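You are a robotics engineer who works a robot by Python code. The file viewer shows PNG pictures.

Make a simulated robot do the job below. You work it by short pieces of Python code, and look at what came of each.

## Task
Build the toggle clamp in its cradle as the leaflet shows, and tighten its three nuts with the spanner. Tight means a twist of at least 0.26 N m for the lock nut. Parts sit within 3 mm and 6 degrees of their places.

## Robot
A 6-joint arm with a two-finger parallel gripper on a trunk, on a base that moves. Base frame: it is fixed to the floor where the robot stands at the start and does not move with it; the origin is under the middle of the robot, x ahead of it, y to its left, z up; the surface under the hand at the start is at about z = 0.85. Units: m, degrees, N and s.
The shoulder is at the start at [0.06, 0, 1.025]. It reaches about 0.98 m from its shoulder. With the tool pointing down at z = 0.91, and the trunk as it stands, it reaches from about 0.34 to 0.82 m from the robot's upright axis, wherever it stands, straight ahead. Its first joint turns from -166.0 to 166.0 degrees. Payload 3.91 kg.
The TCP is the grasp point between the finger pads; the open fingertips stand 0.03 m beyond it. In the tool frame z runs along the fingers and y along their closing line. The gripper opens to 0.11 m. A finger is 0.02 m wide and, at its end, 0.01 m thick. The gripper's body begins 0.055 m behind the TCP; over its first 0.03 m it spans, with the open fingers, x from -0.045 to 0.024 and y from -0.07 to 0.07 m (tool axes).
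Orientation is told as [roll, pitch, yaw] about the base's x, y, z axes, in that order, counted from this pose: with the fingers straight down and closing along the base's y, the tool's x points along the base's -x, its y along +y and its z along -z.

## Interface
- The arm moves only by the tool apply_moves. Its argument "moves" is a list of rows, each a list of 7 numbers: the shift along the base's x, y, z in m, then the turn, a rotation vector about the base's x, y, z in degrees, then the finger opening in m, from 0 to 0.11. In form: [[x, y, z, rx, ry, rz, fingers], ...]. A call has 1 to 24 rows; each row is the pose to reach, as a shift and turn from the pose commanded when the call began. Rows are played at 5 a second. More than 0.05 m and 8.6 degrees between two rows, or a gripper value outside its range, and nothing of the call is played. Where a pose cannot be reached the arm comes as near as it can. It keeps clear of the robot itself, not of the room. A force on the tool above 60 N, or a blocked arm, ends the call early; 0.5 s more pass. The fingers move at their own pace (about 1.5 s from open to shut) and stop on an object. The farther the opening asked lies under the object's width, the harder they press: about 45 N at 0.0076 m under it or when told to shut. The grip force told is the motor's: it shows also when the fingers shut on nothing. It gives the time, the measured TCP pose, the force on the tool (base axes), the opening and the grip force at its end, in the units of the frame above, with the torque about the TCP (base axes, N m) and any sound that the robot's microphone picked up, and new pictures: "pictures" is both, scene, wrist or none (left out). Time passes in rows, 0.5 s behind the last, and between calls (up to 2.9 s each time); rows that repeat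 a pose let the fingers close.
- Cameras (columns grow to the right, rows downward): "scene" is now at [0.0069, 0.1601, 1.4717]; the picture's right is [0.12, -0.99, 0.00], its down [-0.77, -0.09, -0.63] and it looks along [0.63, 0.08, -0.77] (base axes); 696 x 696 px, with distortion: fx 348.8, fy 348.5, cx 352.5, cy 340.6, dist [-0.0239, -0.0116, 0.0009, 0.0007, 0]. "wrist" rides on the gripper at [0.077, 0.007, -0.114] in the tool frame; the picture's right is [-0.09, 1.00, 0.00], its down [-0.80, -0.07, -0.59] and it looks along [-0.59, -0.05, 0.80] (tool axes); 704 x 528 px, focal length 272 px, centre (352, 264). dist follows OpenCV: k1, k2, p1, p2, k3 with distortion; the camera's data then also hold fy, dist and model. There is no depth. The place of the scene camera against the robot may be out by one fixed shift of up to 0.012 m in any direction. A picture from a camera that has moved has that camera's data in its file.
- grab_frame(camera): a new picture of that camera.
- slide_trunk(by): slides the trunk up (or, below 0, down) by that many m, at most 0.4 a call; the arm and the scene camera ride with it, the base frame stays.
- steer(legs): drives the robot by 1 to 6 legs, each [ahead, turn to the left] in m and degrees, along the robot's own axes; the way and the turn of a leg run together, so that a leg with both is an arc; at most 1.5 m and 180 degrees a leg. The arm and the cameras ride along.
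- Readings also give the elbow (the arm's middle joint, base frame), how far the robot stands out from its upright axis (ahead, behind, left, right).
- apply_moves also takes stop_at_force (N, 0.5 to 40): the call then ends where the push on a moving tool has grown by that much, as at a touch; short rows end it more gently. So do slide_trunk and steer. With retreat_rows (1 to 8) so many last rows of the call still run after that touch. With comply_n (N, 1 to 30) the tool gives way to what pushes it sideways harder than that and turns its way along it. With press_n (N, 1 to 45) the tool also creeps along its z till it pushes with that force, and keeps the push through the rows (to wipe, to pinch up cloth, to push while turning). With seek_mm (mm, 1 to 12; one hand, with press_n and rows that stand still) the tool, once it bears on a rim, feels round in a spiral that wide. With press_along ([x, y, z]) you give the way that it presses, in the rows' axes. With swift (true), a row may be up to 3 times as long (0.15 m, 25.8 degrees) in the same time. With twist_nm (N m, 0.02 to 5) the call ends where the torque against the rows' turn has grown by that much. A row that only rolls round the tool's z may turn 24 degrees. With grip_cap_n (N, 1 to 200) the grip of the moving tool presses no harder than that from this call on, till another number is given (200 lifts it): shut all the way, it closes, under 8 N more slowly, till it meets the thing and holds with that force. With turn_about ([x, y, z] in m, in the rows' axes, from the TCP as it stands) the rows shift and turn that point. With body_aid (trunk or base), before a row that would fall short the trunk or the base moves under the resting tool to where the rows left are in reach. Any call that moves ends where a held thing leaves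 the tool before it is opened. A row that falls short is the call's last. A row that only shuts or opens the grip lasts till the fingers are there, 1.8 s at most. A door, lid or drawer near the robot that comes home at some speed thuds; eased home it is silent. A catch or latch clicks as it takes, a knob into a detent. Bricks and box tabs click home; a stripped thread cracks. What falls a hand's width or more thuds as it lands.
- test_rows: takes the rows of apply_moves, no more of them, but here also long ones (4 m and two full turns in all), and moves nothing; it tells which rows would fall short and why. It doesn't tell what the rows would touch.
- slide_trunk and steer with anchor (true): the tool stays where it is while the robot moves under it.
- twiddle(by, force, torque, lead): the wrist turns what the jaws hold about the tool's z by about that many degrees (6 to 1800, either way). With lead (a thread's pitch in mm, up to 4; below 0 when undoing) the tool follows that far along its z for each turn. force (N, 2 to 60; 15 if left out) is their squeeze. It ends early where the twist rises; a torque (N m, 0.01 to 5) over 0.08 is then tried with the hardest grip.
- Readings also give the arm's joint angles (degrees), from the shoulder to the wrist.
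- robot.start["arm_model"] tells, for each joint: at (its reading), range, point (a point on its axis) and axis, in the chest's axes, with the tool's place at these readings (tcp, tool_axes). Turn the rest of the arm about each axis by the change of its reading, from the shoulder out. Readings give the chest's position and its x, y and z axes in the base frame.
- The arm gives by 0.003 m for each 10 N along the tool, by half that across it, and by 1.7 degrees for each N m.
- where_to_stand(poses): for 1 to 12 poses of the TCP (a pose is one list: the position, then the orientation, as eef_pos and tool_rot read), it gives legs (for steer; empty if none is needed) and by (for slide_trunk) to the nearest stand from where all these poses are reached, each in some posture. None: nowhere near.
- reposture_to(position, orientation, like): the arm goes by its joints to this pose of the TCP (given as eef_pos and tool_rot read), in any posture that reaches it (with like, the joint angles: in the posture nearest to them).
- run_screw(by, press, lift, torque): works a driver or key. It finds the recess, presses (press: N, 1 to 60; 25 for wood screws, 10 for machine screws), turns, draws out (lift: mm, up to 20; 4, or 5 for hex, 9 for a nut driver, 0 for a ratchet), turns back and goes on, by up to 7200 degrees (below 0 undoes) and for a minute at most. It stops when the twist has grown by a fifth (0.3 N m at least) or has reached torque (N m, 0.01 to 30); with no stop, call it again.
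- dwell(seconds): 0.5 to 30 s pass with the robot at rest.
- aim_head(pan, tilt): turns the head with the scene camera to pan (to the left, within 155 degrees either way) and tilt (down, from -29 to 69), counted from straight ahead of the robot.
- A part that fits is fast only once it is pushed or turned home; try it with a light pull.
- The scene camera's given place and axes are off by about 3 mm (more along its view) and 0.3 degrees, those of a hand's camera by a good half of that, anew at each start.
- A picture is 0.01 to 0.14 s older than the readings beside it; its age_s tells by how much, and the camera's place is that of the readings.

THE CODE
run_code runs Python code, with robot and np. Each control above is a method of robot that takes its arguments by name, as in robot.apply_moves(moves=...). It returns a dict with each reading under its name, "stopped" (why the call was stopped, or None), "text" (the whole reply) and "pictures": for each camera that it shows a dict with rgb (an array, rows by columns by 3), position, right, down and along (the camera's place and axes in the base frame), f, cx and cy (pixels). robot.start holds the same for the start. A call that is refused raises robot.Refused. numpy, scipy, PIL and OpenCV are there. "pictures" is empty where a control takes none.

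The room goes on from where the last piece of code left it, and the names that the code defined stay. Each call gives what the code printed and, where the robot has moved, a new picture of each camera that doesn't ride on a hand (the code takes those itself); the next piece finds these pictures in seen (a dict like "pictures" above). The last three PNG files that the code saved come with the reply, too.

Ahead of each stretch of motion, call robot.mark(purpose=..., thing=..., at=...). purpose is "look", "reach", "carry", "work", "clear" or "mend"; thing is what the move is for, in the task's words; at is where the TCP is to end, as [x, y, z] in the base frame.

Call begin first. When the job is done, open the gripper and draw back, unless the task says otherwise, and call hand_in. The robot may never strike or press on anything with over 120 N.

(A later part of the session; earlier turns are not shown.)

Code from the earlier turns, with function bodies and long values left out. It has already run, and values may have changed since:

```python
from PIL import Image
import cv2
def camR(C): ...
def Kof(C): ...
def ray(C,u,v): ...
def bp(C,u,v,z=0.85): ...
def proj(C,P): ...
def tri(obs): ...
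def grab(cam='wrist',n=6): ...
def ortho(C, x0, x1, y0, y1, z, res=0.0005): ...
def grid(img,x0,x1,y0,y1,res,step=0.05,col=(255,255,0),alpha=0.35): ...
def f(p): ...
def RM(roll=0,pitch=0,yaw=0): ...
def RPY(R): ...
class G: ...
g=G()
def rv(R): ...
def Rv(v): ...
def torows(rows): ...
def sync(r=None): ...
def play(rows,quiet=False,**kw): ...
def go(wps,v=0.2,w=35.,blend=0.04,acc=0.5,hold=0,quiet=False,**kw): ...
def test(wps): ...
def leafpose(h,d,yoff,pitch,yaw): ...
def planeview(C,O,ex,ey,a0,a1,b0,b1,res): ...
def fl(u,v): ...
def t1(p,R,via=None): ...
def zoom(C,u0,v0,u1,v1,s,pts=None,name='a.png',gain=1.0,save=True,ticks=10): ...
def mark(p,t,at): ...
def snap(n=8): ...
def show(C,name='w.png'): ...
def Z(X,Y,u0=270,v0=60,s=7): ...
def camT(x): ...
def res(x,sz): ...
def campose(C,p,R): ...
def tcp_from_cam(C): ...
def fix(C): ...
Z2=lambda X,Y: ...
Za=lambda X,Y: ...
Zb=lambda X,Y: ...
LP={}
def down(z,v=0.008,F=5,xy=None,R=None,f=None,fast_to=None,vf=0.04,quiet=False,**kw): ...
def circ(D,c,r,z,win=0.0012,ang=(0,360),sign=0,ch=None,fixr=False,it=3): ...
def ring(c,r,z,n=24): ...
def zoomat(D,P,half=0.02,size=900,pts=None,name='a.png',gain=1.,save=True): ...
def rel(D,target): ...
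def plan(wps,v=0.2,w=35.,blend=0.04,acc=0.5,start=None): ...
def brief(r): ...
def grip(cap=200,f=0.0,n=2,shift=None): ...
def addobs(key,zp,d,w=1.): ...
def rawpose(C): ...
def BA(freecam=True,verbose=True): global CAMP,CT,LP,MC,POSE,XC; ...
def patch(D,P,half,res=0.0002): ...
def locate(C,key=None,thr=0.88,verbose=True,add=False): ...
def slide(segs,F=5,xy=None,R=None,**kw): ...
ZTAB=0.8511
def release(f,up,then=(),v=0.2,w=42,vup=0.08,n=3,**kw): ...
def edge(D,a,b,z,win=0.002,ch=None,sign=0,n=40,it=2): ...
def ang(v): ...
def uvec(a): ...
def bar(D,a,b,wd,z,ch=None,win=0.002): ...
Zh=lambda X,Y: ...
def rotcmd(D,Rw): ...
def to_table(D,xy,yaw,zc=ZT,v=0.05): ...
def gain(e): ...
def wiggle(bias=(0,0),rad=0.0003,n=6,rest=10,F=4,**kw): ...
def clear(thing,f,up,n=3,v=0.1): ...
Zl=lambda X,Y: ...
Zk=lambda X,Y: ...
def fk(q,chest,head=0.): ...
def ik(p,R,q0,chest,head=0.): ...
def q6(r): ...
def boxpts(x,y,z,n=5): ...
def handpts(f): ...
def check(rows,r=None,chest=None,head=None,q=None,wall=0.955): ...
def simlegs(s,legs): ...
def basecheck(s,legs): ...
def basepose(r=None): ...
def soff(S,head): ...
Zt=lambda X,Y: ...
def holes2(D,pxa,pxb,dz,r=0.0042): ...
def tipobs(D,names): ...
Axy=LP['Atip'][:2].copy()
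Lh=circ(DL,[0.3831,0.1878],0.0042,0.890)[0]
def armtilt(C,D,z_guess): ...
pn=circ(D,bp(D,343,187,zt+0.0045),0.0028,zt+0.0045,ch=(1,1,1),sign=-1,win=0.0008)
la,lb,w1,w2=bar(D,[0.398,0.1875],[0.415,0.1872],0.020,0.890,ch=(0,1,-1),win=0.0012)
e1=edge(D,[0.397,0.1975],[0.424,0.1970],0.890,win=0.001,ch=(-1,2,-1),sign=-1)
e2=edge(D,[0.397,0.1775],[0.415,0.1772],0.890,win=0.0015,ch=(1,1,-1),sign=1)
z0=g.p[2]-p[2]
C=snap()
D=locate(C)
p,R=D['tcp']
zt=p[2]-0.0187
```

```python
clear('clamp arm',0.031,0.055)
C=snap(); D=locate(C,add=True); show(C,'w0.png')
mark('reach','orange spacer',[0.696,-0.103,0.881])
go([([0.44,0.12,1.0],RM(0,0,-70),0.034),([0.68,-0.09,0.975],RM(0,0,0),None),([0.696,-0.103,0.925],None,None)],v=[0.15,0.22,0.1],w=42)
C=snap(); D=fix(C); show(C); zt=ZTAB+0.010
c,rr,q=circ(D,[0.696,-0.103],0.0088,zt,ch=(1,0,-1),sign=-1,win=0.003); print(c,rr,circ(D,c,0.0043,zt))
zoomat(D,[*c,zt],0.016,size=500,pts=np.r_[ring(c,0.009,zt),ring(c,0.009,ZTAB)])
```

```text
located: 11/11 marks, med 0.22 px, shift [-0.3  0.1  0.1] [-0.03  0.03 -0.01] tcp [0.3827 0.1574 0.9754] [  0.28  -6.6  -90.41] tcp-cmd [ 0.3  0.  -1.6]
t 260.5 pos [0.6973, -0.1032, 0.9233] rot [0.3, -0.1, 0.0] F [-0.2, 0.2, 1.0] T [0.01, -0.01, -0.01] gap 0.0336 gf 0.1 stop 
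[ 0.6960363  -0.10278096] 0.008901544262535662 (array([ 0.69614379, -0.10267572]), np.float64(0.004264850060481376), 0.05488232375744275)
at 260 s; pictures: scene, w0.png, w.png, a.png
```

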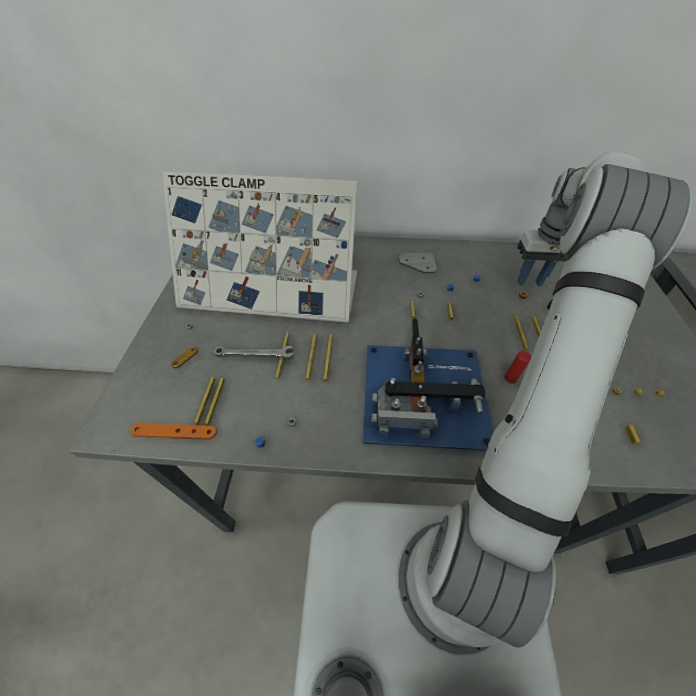

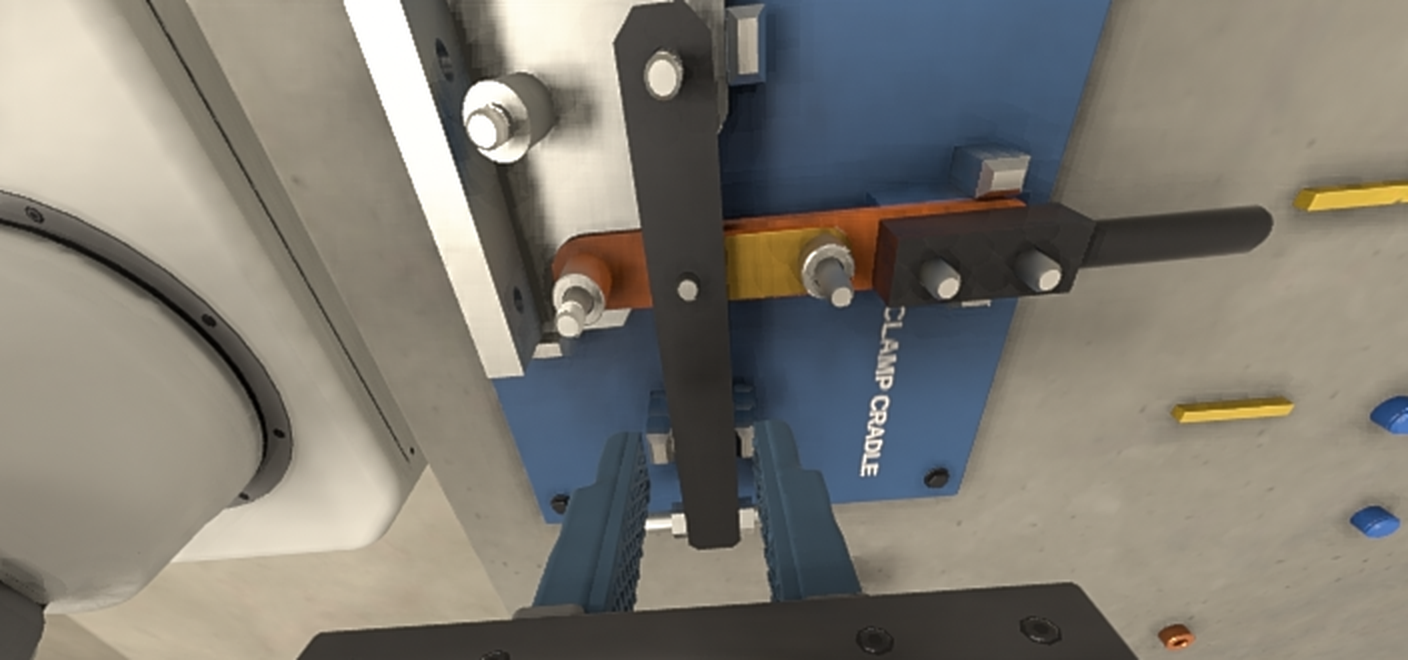

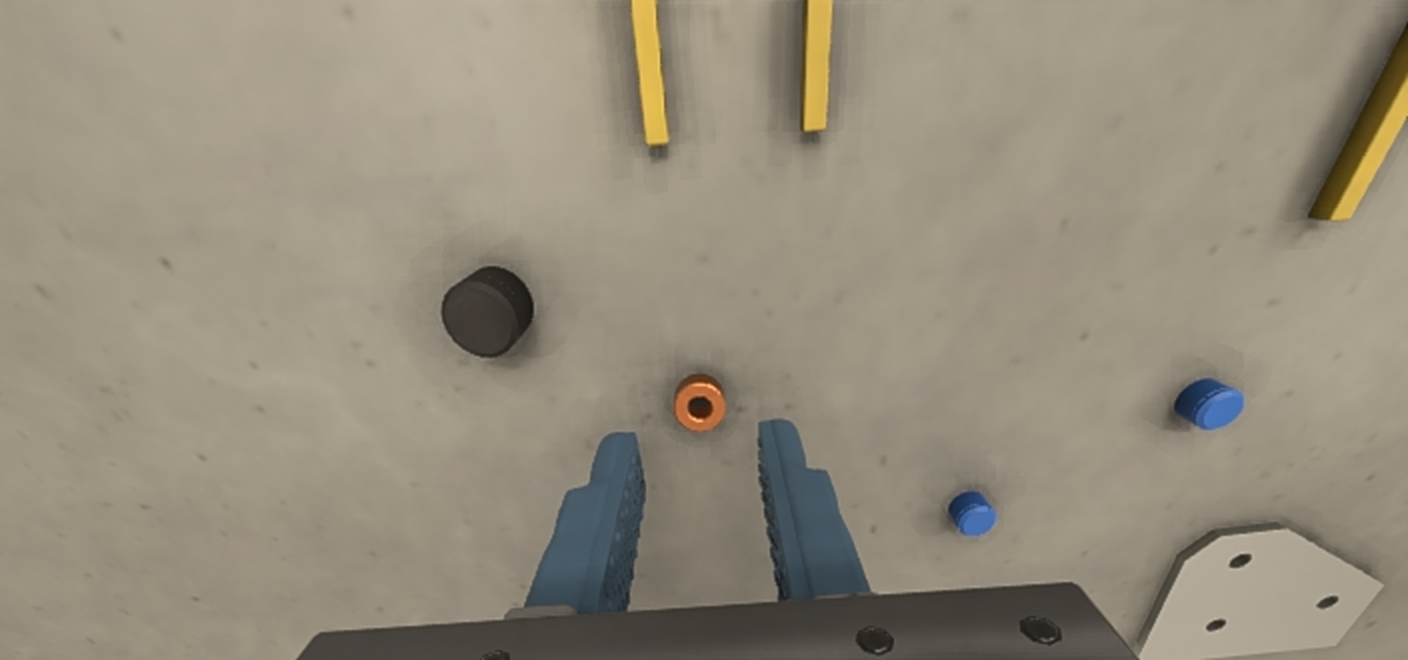

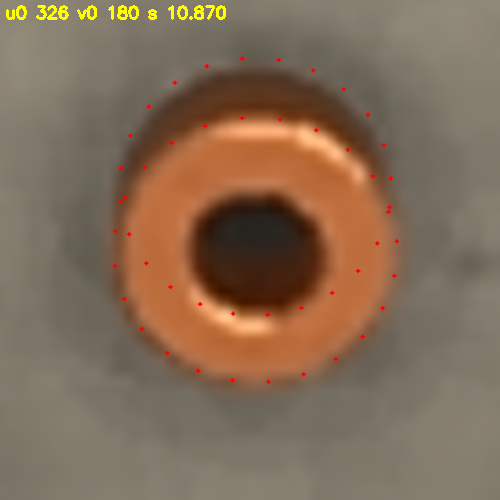

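```python
Dpad=D
to_table(D,c,0)
C=snap(); D=fix(C); c2,rr,q=circ(D,c,0.0088,zt,ch=(1,0,-1),sign=-1,win=0.002); loc=D['tcp'][1].T@(np.r_[c2,zt]-D['tcp'][0]); print(c2,rr,loc)
assert abs(loc[1])<0.003 and abs(loc[0])<0.003 and abs(rr-0.0089)<0.0005
grip(30,shift=np.array([0,loc[1]*0.6,0.0012])); Cg=snap()
mark('carry','orange spacer',[*Axy,0.932])
tgt=Axy+[loc[0],0]
go([(g.p+[0,0,0.08],None,None),([0.42,0.21,0.995],None,None),([*tgt,0.98],None,None),([*tgt,0.961],None,None)],v=[0.15,0.22,0.1,0.05],hold=1)
C=snap(); D=locate(C,add=True); p,R=D['tcp']; dzs=0.0284+0.0012-0.010; zt=p[2]-dzs
def ringfit(D,zt,r=0.0088):
    p=D['tcp'][0]; c,rr,_=circ(D,p[:2],r,zt,ch=(1,0,-1),sign=-1,win=0.002); h,rh,_=circ(D,c,0.0043,zt,win=0.0008); return c,rr,h,rh
Dg=campose(Cg,p,R); c,rr,h,rh=ringfit(Dg,zt); print(c,rr,h,rh,ringfit(D,zt),'err',((c+h)/2-Axy)*1000)
zoomat(D,[*c,zt-0.005],0.02,size=600,pts=np.r_[ring(c,0.009,zt),ring(Axy,0.004,0.9025)])
```

```text
t 263.7 pos [0.6966, -0.1017, 0.8797] rot [0.3, -0.1, 0.0] F [-0.5, -0.4, 0.7] T [-0.02, -0.02, 0.02] gap 0.0336 gf 0.0 stop stopped in row 6: the force on the tool changed by as much as was aske
[ 0.69587773 -0.1016218 ] 0.008830082924471383 [0.0005701  0.00019719 0.01871474]
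t 264.5 pos [0.6965, -0.1026, 0.8822] rot [0.3, -0.1, 0.0] F [1.1, -0.2, 0.5] T [-0.05, -0.01, -0.01] gap 0.0177 gf 8.7 stop 
t 268.9 pos [0.3816, 0.2401, 0.9611] rot [0.4, 0.0, 0.0] F [-0.1, -0.3, -0.1] T [0.0, -0.01, 0.0] gap 0.0166 gf 26.2 stop 
located: 13/15 marks, med 0.16 px, shift [1.1 0.5 0.3] [ 0.01 -0.   -0.05] tcp [0.382  0.2409 0.9616] [ 0.36  0.03 -0.07] tcp-cmd [-1.8  1.2  0.6]
[0.38078553 0.24128923] 0.009056007077170788 [0.38086248 0.24134386] 0.004290588092572942 (array([0.38112506, 0.24122238]), np.float64(0.00871444665642191), array([0.38125909, 0.24118889]), np.float64(0.004680109372004822)) err [-2.45962378  1.56231921]
at 269 s; pictures: scene, a.png
```

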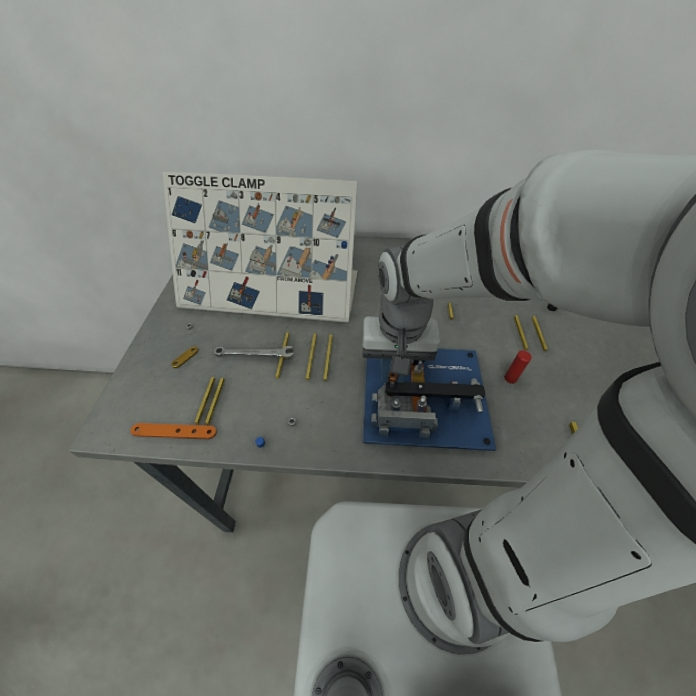

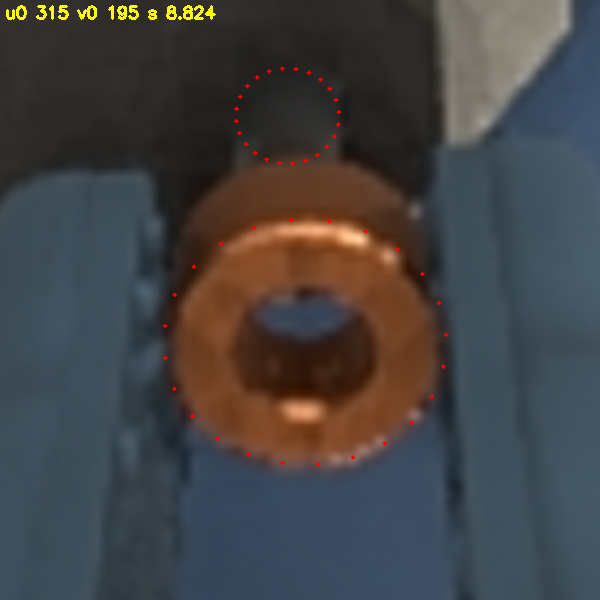

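```python
z0=g.p[2]-p[2]; off=np.array([0.3812,0.2412])-p[:2]
r=slide([(z0+0.958,0.006),(z0+0.943,0.008),(z0+0.928,0.008)],F=3.5,xy=g.p[:2]+gain(Axy-np.array([0.3812,0.2412])))
C=snap(); D=locate(C); p,R=D['tcp']; zt=p[2]-0.020; print('err',(p[:2]+off-Axy)*1000)
zoomat(D,[*Axy,zt],0.014,size=700,pts=np.r_[ring(Axy,0.0032,0.925),ring(Axy,0.0089,zt)])
```

```text
t 270.9 pos [0.3843, 0.239, 0.9543] rot [0.4, -0.2, -0.1] F [0.5, -0.7, 0.6] T [0.01, 0.03, -0.03] gap 0.0166 gf 26.5 stop stopped in row 8: the force on the tool changed by as much as was aske
located: 12/12 marks, med 0.12 px, shift [-0.6 -0.1  0.4] [-0.02  0.08 -0.04] tcp [0.3843 0.2393 0.9556] [ 0.35 -0.03 -0.05] tcp-cmd [-0.   0.3  1.3]
err [ 0.12798428 -0.14598681]
at 271 s; pictures: scene, a.png
```

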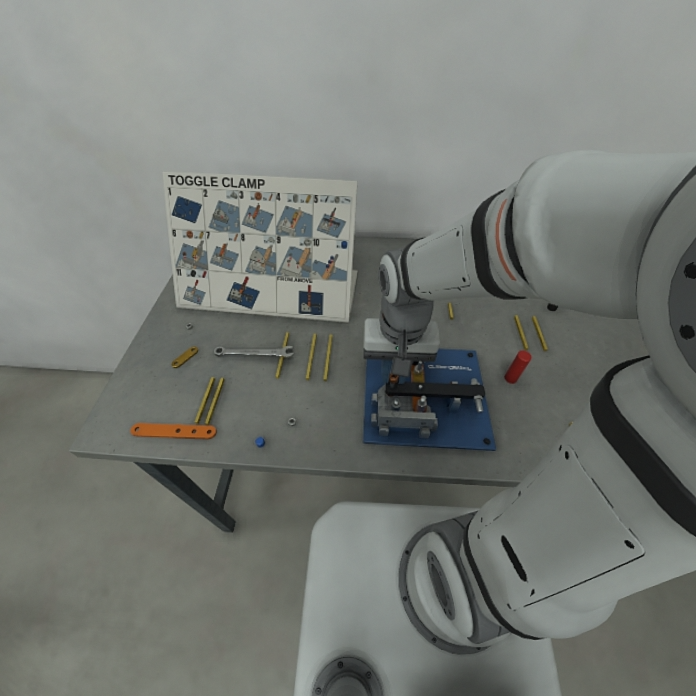

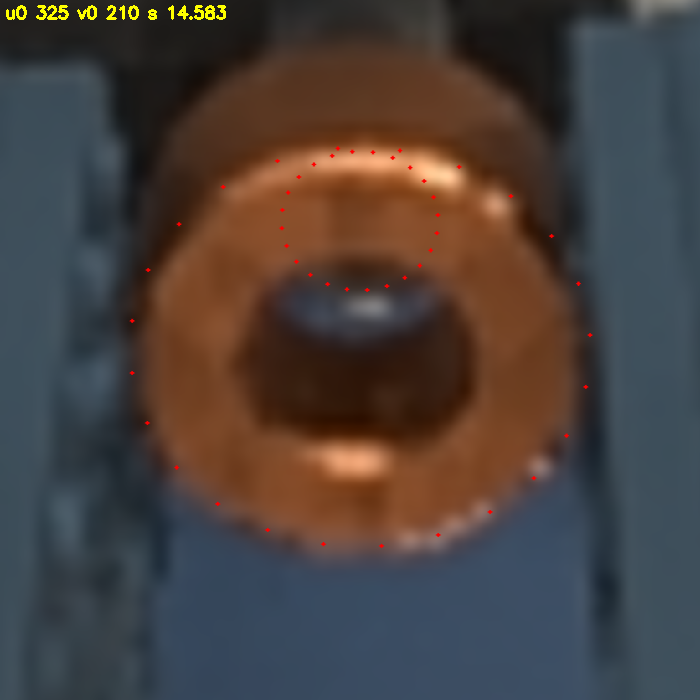

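```python
z0=g.p[2]-p[2]
r=slide([(z0+0.9568,0.005),(z0+0.943,0.008),(z0+0.928,0.008)],F=3.5,xy=g.p[:2]+[-0.00055,0.00003])
C=snap(); D=locate(C); p,R=D['tcp']; zt=p[2]-0.020; print('err',(p[:2]+off-Axy)*1000)
zoomat(D,[*Axy,zt],0.014,size=700,pts=np.r_[ring(Axy,0.0032,0.925),ring(Axy,0.0089,zt)])
```

```text
t 272.5 pos [0.384, 0.2386, 0.9542] rot [0.4, -0.1, -0.1] F [0.9, 0.3, 1.0] T [0.02, 0.01, 0.01] gap 0.0166 gf 25.9 stop stopped in row 5: the force on the tool changed by as much as was aske
located: 12/12 marks, med 0.10 px, shift [-0.6 -0.   0.3] [-0.04  0.07 -0.02] tcp [0.3839 0.239  0.9554] [ 0.34  0.01 -0.04] tcp-cmd [-0.1  0.4  1.2]
err [-0.21759609 -0.49234743]
at 272 s; pictures: scene, a.png
```

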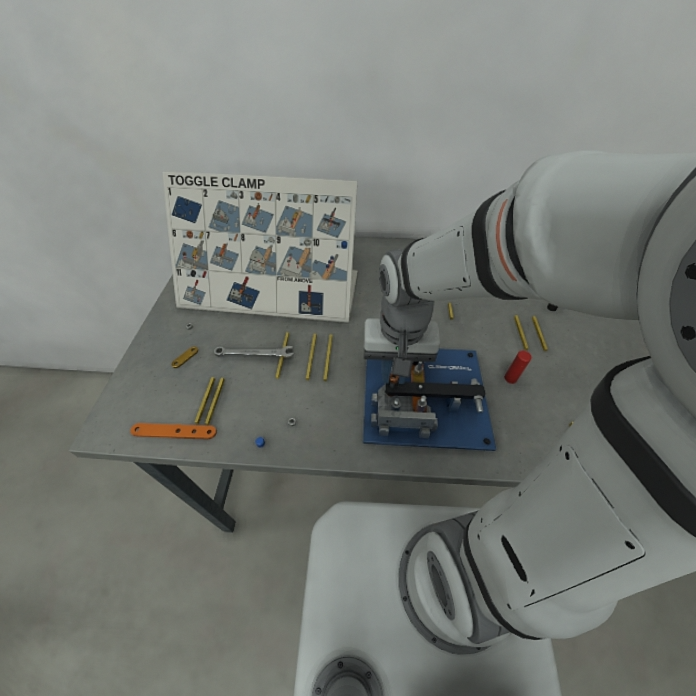

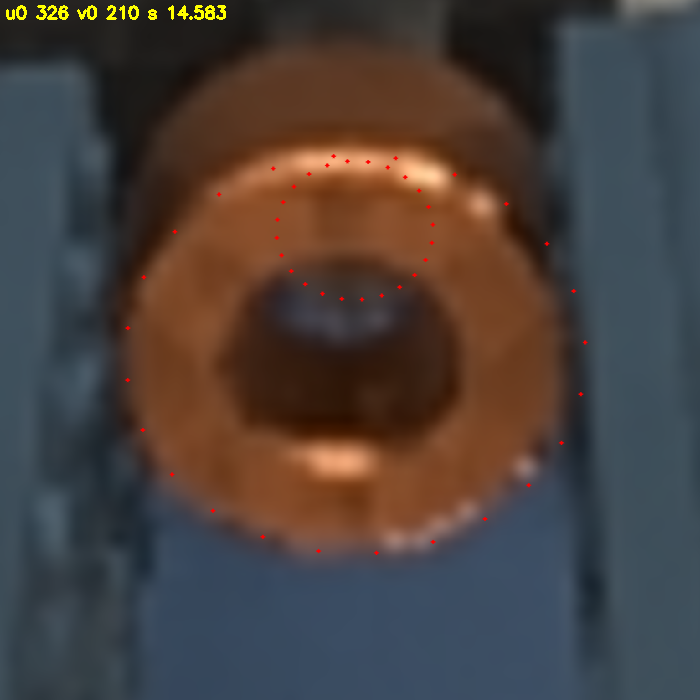

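```python
z0=g.p[2]-p[2]
r=slide([(z0+0.9566,0.005),(z0+0.943,0.008),(z0+0.928,0.008)],F=3.5,xy=g.p[:2]+[-0.0003,0.00035])
C=snap(); D=locate(C); p,R=D['tcp']; zt=p[2]-0.0204; print('err',(p[:2]+off-Axy)*1000)
zoomat(D,[*Axy,zt],0.014,size=700,pts=np.r_[ring(Axy,0.0032,0.925),ring(Axy,0.0089,zt)])
```

```text
t 275.1 pos [0.3838, 0.2395, 0.9479] rot [0.4, -0.1, -0.1] F [-0.5, -0.5, 1.1] T [0.0, -0.02, -0.01] gap 0.0166 gf 25.9 stop stopped in row 11: the force on the tool changed by as much as was ask
located: 12/12 marks, med 0.12 px, shift [-0.3  0.1  0.3] [-0.01  0.04  0.02] tcp [0.3834 0.2392 0.9483] [ 0.36 -0.03 -0.06] tcp-cmd [-0.4 -0.3  0.4]
err [-0.75195481 -0.28152758]
at 275 s; pictures: scene, a.png
```

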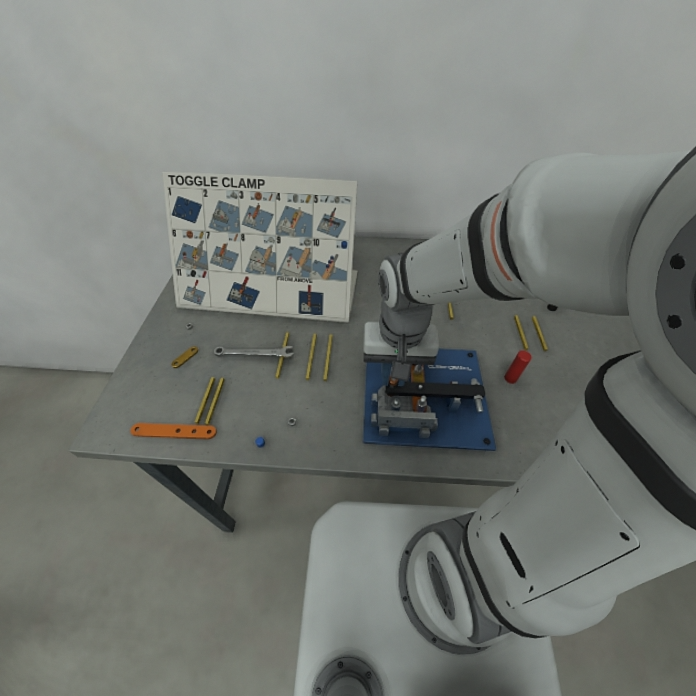

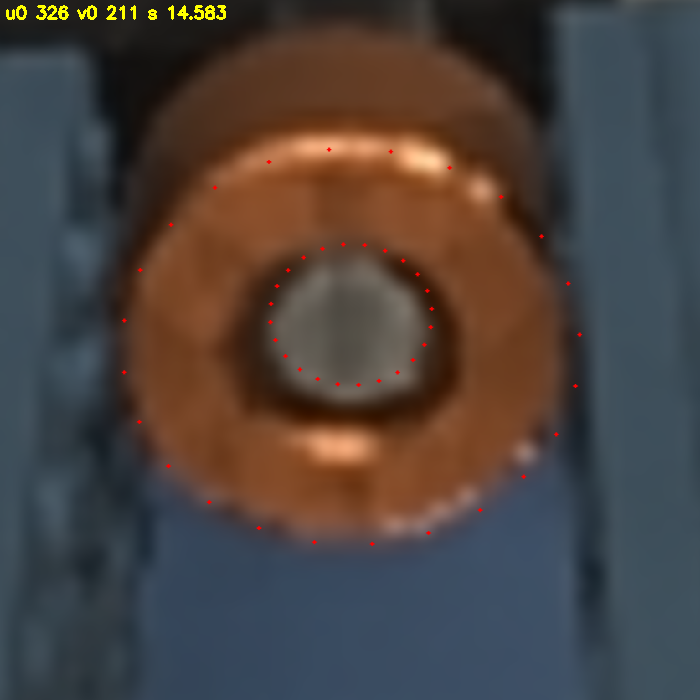

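```python
r=play([(g.p,g.R,g.f)]*2,press_n=8,seek_mm=1)
C=snap(); D=locate(C); p,R=D['tcp']; zt=p[2]-0.0204; print('err',(p[:2]+off-Axy)*1000)
zoomat(D,[*Axy,zt],0.02,size=600,pts=np.r_[ring(Axy,0.0032,0.925),ring(Axy,0.0089,zt)])
```

```text
t 293.6 pos [0.3837, 0.2392, 0.9307] rot [0.1, 0.0, 0.6] F [-1.0, 2.6, 5.8] T [0.02, 0.02, -0.1] gap 0.0158 gf 25.6 stop 
    mean force: [-0.24, 0.19, 7.04] | the tool went since the first touch: [0.0002, -0.0003, -0.0014]
located: 9/9 marks, med 0.19 px, shift [0.6 0.5 0.2] [-0.03 -0.01 -0.02] tcp [0.384  0.2392 0.9311] [0.09 0.02 0.6 ] tcp-cmd [0.3 0.  0.4]
err [-0.12153799 -0.23985817]
at 294 s; pictures: scene, a.png
```

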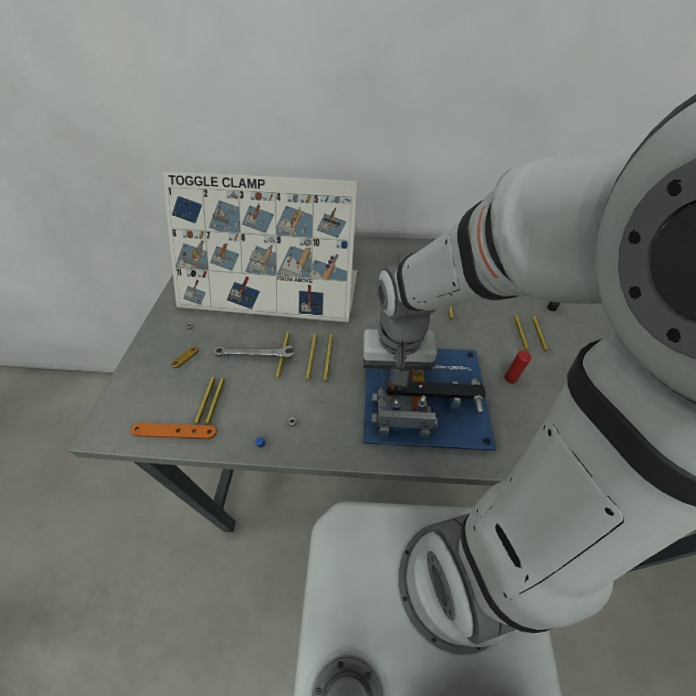

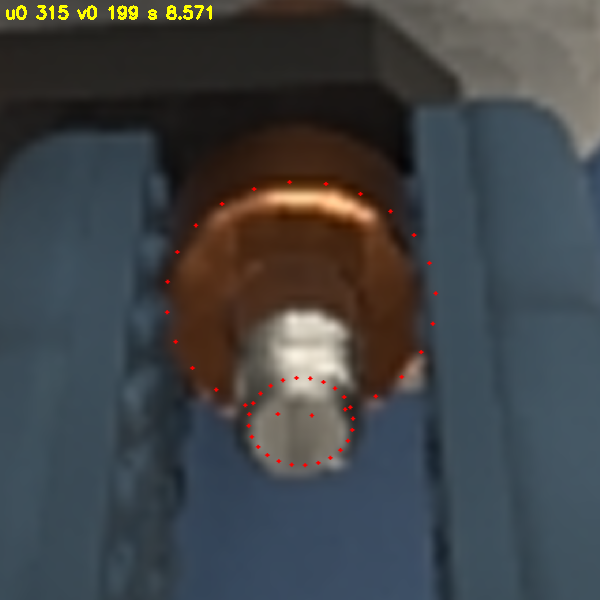

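```python
import inspect
names='RM RPY Rv rv uvec ang mark plan go play test check sync brief basepose basecheck slide to_table grip clear gain wiggle snap fix locate rel rotcmd campose bp proj tri ray circ edge bar holes2 tipobs ring show zoom zoomat Z addobs BA grab'.split()
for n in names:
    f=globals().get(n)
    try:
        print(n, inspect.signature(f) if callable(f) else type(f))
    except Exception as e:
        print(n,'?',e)
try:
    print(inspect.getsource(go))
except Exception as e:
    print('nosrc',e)
print(g.p, RPY(g.R), g.f)
print({k:v for k,v in g.last.items() if k not in('pictures',)})
print(LP.keys())
```

```text
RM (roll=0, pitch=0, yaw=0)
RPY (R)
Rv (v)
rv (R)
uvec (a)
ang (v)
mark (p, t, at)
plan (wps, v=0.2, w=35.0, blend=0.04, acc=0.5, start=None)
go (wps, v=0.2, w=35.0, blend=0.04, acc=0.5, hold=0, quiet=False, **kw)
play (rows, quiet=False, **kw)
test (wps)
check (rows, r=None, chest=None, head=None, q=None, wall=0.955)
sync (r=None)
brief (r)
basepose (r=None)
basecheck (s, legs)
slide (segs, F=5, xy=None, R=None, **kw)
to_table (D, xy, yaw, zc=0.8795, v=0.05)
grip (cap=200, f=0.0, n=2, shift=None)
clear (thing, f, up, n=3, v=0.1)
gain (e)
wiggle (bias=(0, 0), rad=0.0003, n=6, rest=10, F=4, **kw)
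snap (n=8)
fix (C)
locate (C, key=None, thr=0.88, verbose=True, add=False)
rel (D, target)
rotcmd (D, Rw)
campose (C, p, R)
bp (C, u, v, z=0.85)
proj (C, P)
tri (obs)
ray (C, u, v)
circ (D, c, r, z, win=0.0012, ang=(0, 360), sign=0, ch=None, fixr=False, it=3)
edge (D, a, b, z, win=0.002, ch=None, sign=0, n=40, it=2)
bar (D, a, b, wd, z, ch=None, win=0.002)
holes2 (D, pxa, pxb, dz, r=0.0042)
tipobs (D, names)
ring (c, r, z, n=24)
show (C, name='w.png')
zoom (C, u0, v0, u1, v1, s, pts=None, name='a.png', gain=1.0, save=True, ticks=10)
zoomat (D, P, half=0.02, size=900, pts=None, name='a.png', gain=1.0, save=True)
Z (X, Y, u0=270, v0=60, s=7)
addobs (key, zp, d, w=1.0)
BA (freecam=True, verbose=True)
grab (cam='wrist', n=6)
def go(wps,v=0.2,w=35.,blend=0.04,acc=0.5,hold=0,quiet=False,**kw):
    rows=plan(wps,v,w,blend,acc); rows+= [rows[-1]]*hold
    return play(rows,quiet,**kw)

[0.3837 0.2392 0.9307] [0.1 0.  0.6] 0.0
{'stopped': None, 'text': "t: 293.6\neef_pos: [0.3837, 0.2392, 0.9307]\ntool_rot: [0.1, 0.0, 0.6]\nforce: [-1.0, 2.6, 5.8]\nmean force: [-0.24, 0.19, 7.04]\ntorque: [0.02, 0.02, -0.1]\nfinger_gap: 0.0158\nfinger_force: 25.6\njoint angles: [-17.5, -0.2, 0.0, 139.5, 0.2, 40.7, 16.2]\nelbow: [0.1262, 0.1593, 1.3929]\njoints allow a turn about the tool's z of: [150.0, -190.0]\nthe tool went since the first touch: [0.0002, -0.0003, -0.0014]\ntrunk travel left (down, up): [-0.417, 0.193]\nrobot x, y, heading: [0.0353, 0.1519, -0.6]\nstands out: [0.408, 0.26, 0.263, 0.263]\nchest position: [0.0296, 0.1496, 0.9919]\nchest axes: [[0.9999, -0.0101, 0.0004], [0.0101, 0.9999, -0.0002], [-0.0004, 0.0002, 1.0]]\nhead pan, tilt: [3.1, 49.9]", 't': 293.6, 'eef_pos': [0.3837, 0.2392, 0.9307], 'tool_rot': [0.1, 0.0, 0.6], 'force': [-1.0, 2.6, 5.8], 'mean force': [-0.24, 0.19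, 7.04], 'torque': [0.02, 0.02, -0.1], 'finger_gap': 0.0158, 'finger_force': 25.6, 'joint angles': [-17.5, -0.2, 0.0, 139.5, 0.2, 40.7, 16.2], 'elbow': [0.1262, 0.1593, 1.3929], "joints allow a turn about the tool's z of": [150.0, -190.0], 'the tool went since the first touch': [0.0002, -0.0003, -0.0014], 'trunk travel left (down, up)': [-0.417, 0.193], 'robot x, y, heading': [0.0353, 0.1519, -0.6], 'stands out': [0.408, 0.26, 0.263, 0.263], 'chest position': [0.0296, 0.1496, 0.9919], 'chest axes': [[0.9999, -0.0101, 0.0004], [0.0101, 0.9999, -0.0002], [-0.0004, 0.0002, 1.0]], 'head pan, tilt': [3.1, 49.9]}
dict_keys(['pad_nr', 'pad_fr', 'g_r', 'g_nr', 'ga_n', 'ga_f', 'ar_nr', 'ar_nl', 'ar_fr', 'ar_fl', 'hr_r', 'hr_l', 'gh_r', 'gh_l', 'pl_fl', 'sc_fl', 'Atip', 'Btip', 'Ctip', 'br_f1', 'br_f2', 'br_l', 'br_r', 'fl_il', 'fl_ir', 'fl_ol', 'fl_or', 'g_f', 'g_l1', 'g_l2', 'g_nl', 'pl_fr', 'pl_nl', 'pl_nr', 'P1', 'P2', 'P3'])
at 294 s; pictures: none, as the robot has not moved
```

```python
C=snap(); show(C,'w.png'); S=grab('scene'); Image.fromarray(cv2.resize(S['rgb'],None,fx=1.6,fy=1.6,interpolation=cv2.INTER_CUBIC)).save('s.png')
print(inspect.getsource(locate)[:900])
print({k:np.round(v,4) for k,v in LP.items()})
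```

```text
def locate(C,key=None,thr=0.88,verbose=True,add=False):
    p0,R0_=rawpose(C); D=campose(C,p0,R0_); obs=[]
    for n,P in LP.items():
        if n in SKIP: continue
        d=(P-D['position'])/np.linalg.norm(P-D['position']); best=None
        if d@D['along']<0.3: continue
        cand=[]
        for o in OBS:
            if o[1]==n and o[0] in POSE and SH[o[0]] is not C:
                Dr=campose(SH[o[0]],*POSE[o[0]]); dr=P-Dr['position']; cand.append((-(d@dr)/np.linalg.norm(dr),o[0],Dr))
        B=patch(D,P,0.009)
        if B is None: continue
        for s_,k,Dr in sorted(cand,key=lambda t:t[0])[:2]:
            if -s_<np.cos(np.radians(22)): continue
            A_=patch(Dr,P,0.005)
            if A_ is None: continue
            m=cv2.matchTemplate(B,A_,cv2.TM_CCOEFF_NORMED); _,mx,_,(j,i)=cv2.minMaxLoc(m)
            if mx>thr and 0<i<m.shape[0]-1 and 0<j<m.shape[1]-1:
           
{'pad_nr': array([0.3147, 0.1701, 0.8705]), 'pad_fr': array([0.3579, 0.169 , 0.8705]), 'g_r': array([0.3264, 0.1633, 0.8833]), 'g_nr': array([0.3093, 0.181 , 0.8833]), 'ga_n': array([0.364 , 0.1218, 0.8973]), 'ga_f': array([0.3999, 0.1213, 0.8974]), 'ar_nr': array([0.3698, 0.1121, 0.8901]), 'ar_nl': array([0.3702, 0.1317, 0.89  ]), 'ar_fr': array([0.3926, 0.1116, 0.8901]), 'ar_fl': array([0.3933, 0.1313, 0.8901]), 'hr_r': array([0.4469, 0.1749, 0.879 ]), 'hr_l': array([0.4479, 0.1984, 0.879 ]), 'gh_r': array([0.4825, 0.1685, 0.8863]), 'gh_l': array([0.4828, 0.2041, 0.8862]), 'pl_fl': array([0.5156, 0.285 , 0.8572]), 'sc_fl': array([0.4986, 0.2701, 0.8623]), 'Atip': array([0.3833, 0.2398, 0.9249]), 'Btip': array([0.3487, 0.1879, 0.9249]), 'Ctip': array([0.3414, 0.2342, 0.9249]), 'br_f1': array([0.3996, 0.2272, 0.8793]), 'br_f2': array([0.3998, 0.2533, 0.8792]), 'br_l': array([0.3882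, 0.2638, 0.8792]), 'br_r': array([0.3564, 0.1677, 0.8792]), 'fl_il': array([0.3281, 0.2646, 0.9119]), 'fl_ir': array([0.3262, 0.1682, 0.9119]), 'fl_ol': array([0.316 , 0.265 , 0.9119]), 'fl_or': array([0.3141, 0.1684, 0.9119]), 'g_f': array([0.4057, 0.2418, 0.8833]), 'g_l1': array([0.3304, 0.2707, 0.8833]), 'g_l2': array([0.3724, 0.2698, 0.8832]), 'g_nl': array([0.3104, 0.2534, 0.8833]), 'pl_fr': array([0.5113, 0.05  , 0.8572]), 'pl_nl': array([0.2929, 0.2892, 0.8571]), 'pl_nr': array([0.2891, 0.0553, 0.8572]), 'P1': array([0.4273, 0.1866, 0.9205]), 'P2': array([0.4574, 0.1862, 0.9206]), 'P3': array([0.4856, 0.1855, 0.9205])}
at 294 s; pictures: w.png, s.png
```

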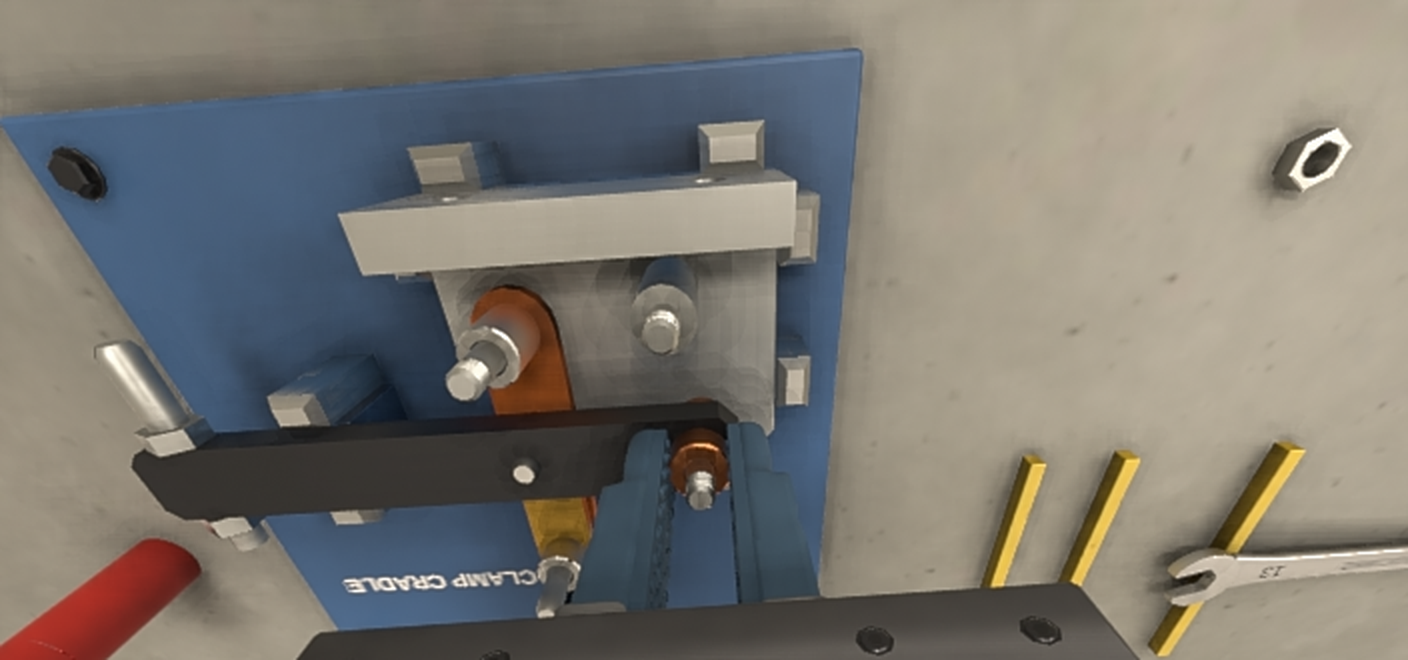

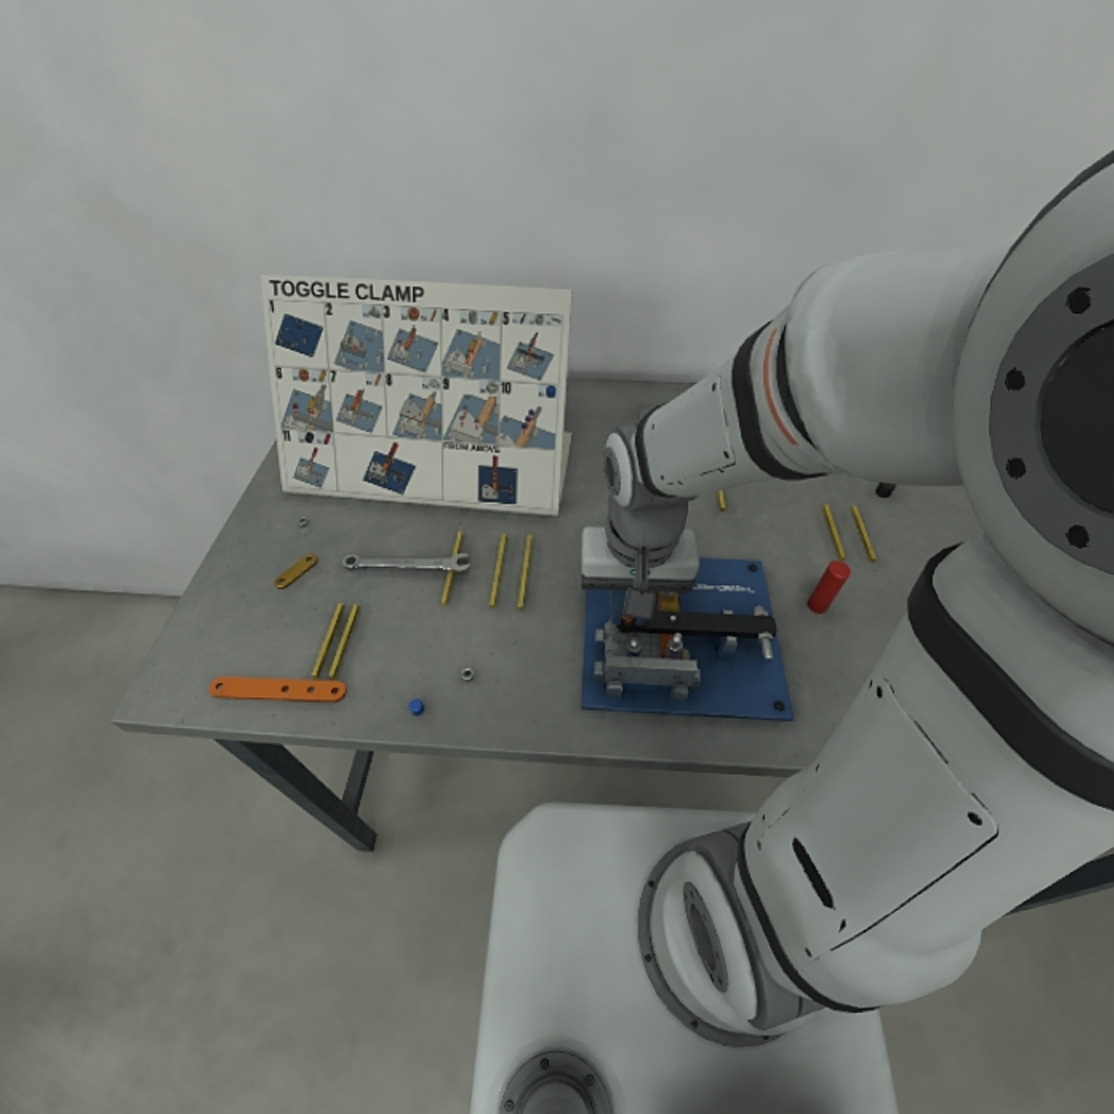

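```python
S1=S
a=zoom(S,120,310,310,460,6,name='a.png',gain=1.3)
```

```text
at 294 s; pictures: a.png
```

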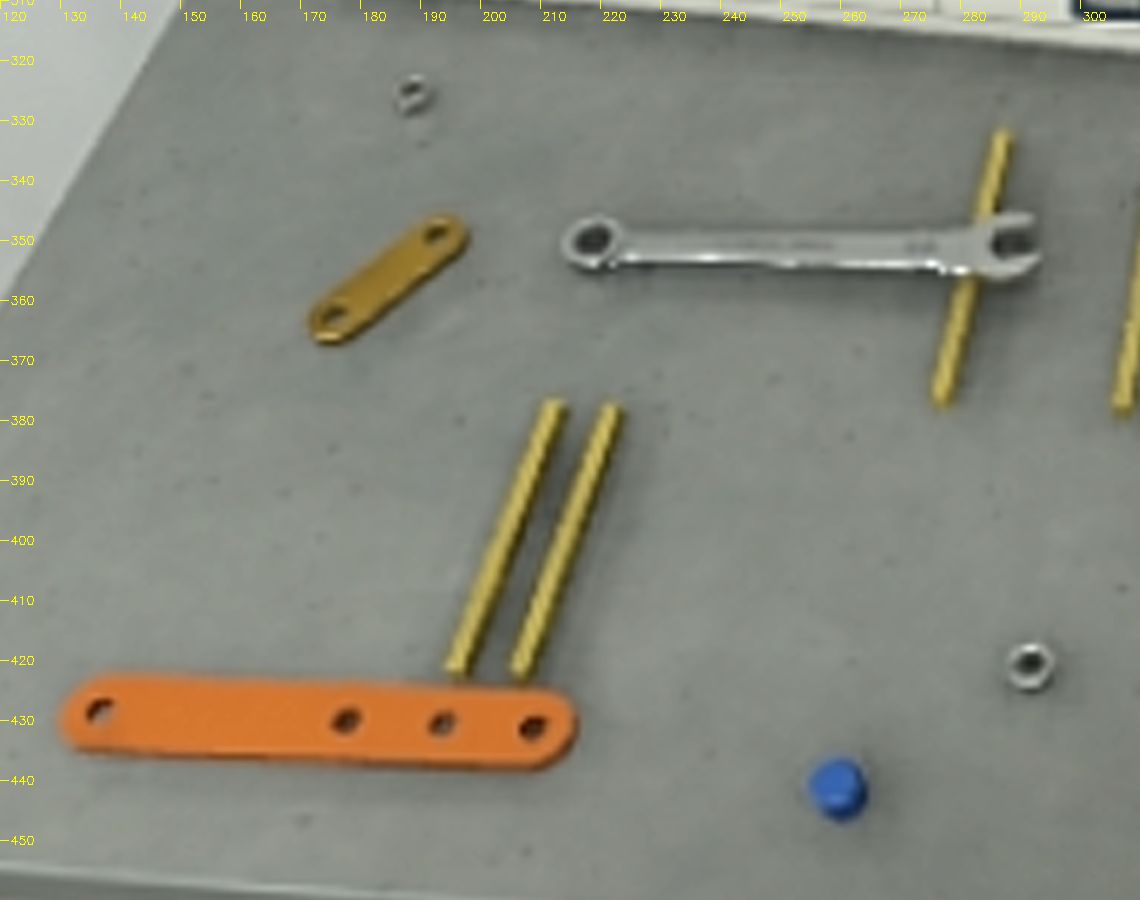

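```python
a=bp(S,175.5,362.7,0.856); b=bp(S,192.7,348.8,0.856); print(a,b,np.linalg.norm(a-b),ang(b-a))
for px in [(136.6,428.7),(177.6,430.2),(193.6,430.6),(208.8,431.3)]: print(bp(S,*px,0.856))
m=(a+b)/2; yL=ang(b-a)
p=g.p+[0,0,0.0015]
path=[(p+[0,0,0.06],None,None),([m[0]-0.02,m[1]-0.08,0.99],RM(0,0,yL),0.04),([m[0],m[1],0.925],None,None)]
rows=plan(path,v=[0.12,0.3,0.2],start=(p,g.R,0.024))
check(rows); print(len(rows))
```

```text
[0.45445857 0.69352276 0.856     ] [0.49285782 0.66977105 0.856     ] 0.04515136720557475 -31.738710324421227
[0.30385938 0.71051634 0.856     ]
[0.30512993 0.63342606 0.856     ]
[0.30591155 0.60384284 0.856     ]
[0.306009   0.57569666 0.856     ]
{'-ikerr': (-0.0, 13), 'elbow': (70.972, 13), '-elbow': (-138.922, 0), 'upper': (0.422, 13), 'wall': (0.406, 13), 'fore': (0.211, 13), 'wrist': (0.168, 13), 'fing': (0.122, 13), 'body': (0.123, 13), 'z body': (0.13, 13), 'cam': (0.237, 13), 'z cam': (0.175, 13)} q [-55.  44.  71.   0.  65.  86.]
14
at 294 s; pictures: none, as the robot has not moved
```

```python
m=np.array([0.470,0.6805]); yL=-32
mark('clear','orange spacer',p+[0,0,0.06])
r=play([(p,g.R,0.024)]*3+plan([(p+[0,0,0.055],None,None)],v=0.12,start=(p,g.R,0.024),acc=0.3),quiet=True,pictures='wrist')
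Cq=r['pictures']['wrist']; show(Cq,'w0.png')
mark('reach','link',[*m,0.925])
r=go([([m[0]-0.02,m[1]-0.08,0.99],RM(0,0,yL),0.04),([m[0],m[1],0.925],None,None)],v=[0.3,0.2],hold=1)
print(np.array(r['eef_pos'])-g.p)
C=snap(); D=fix(C); show(C)
```

```text
Traceback (most recent call last):
  File "code102", line 7, in <module>
    r=go([([m[0]-0.02,m[1]-0.08,0.99],RM(0,0,yL),0.04),([m[0],m[1],0.925],None,None)],v=[0.3,0.2],hold=1)
  File "code4", line 46, in go
    return play(rows,quiet,**kw)
  File "code4", line 37, in play
    ch=rows[i:i+sz]; r=robot.apply_moves(moves=torows(ch),**kw); g.last=r
                       ~~~~~~~~~~~~~~~~~^^^^^^^^^^^^^^^^^^^^^^^
Refused: row 3 steps farther than a row can; nothing moved
at 296 s; pictures: scene, w0.png
```

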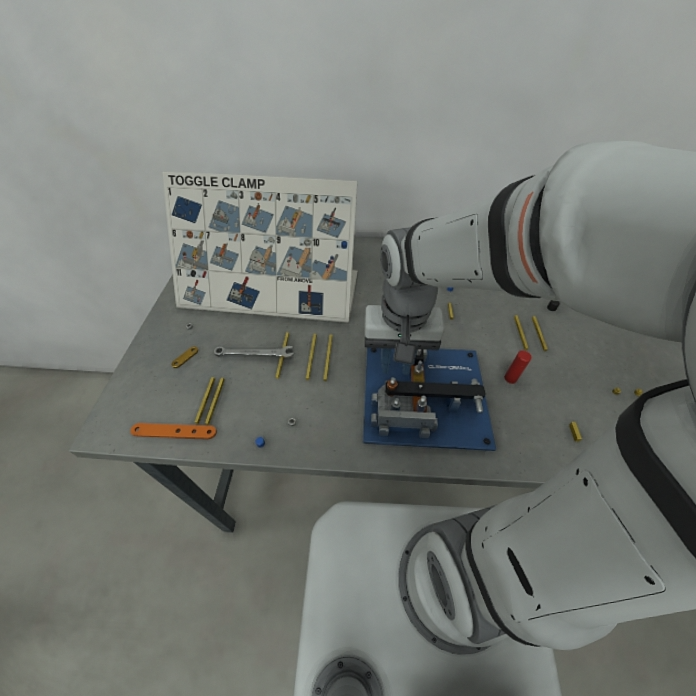

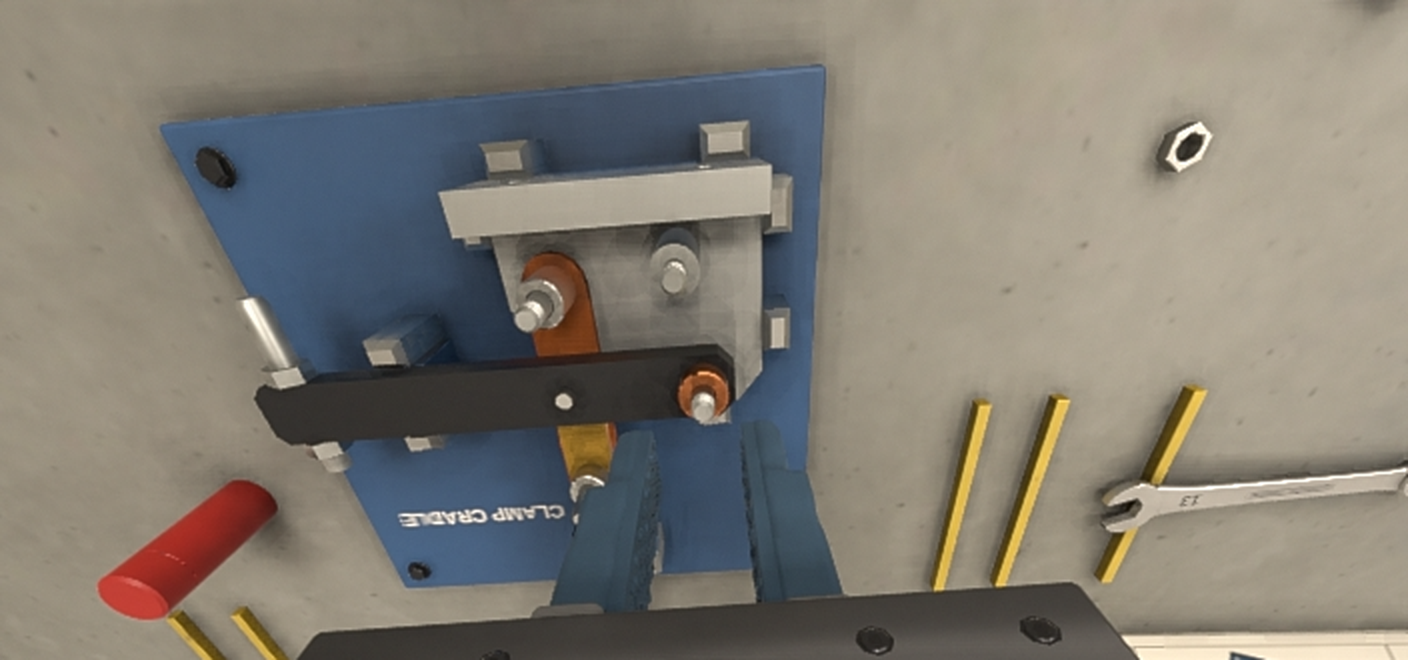

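```python
print(np.array(g.last['eef_pos'])-g.p)
mark('reach','link',[*m,0.925])
r=go([([m[0]-0.02,m[1]-0.08,0.99],RM(0,0,yL),0.04),([m[0],m[1],0.925],None,None)],v=[0.235,0.2],hold=1)
print(np.array(r['eef_pos'])-g.p)
C=snap(); D=fix(C); show(C)
```

```text
[ 1.0e-04 -1.3e-03 -3.0e-03]
t 298.6 pos [0.4696, 0.6787, 0.9236] rot [0.1, -0.3, -32.6] F [1.0, -0.1, 0.1] T [-0.03, 0.0, 0.02] gap 0.0398 gf 0.2 stop 
[-0.0004 -0.0018 -0.0014]
at 299 s; pictures: scene, w.png
```

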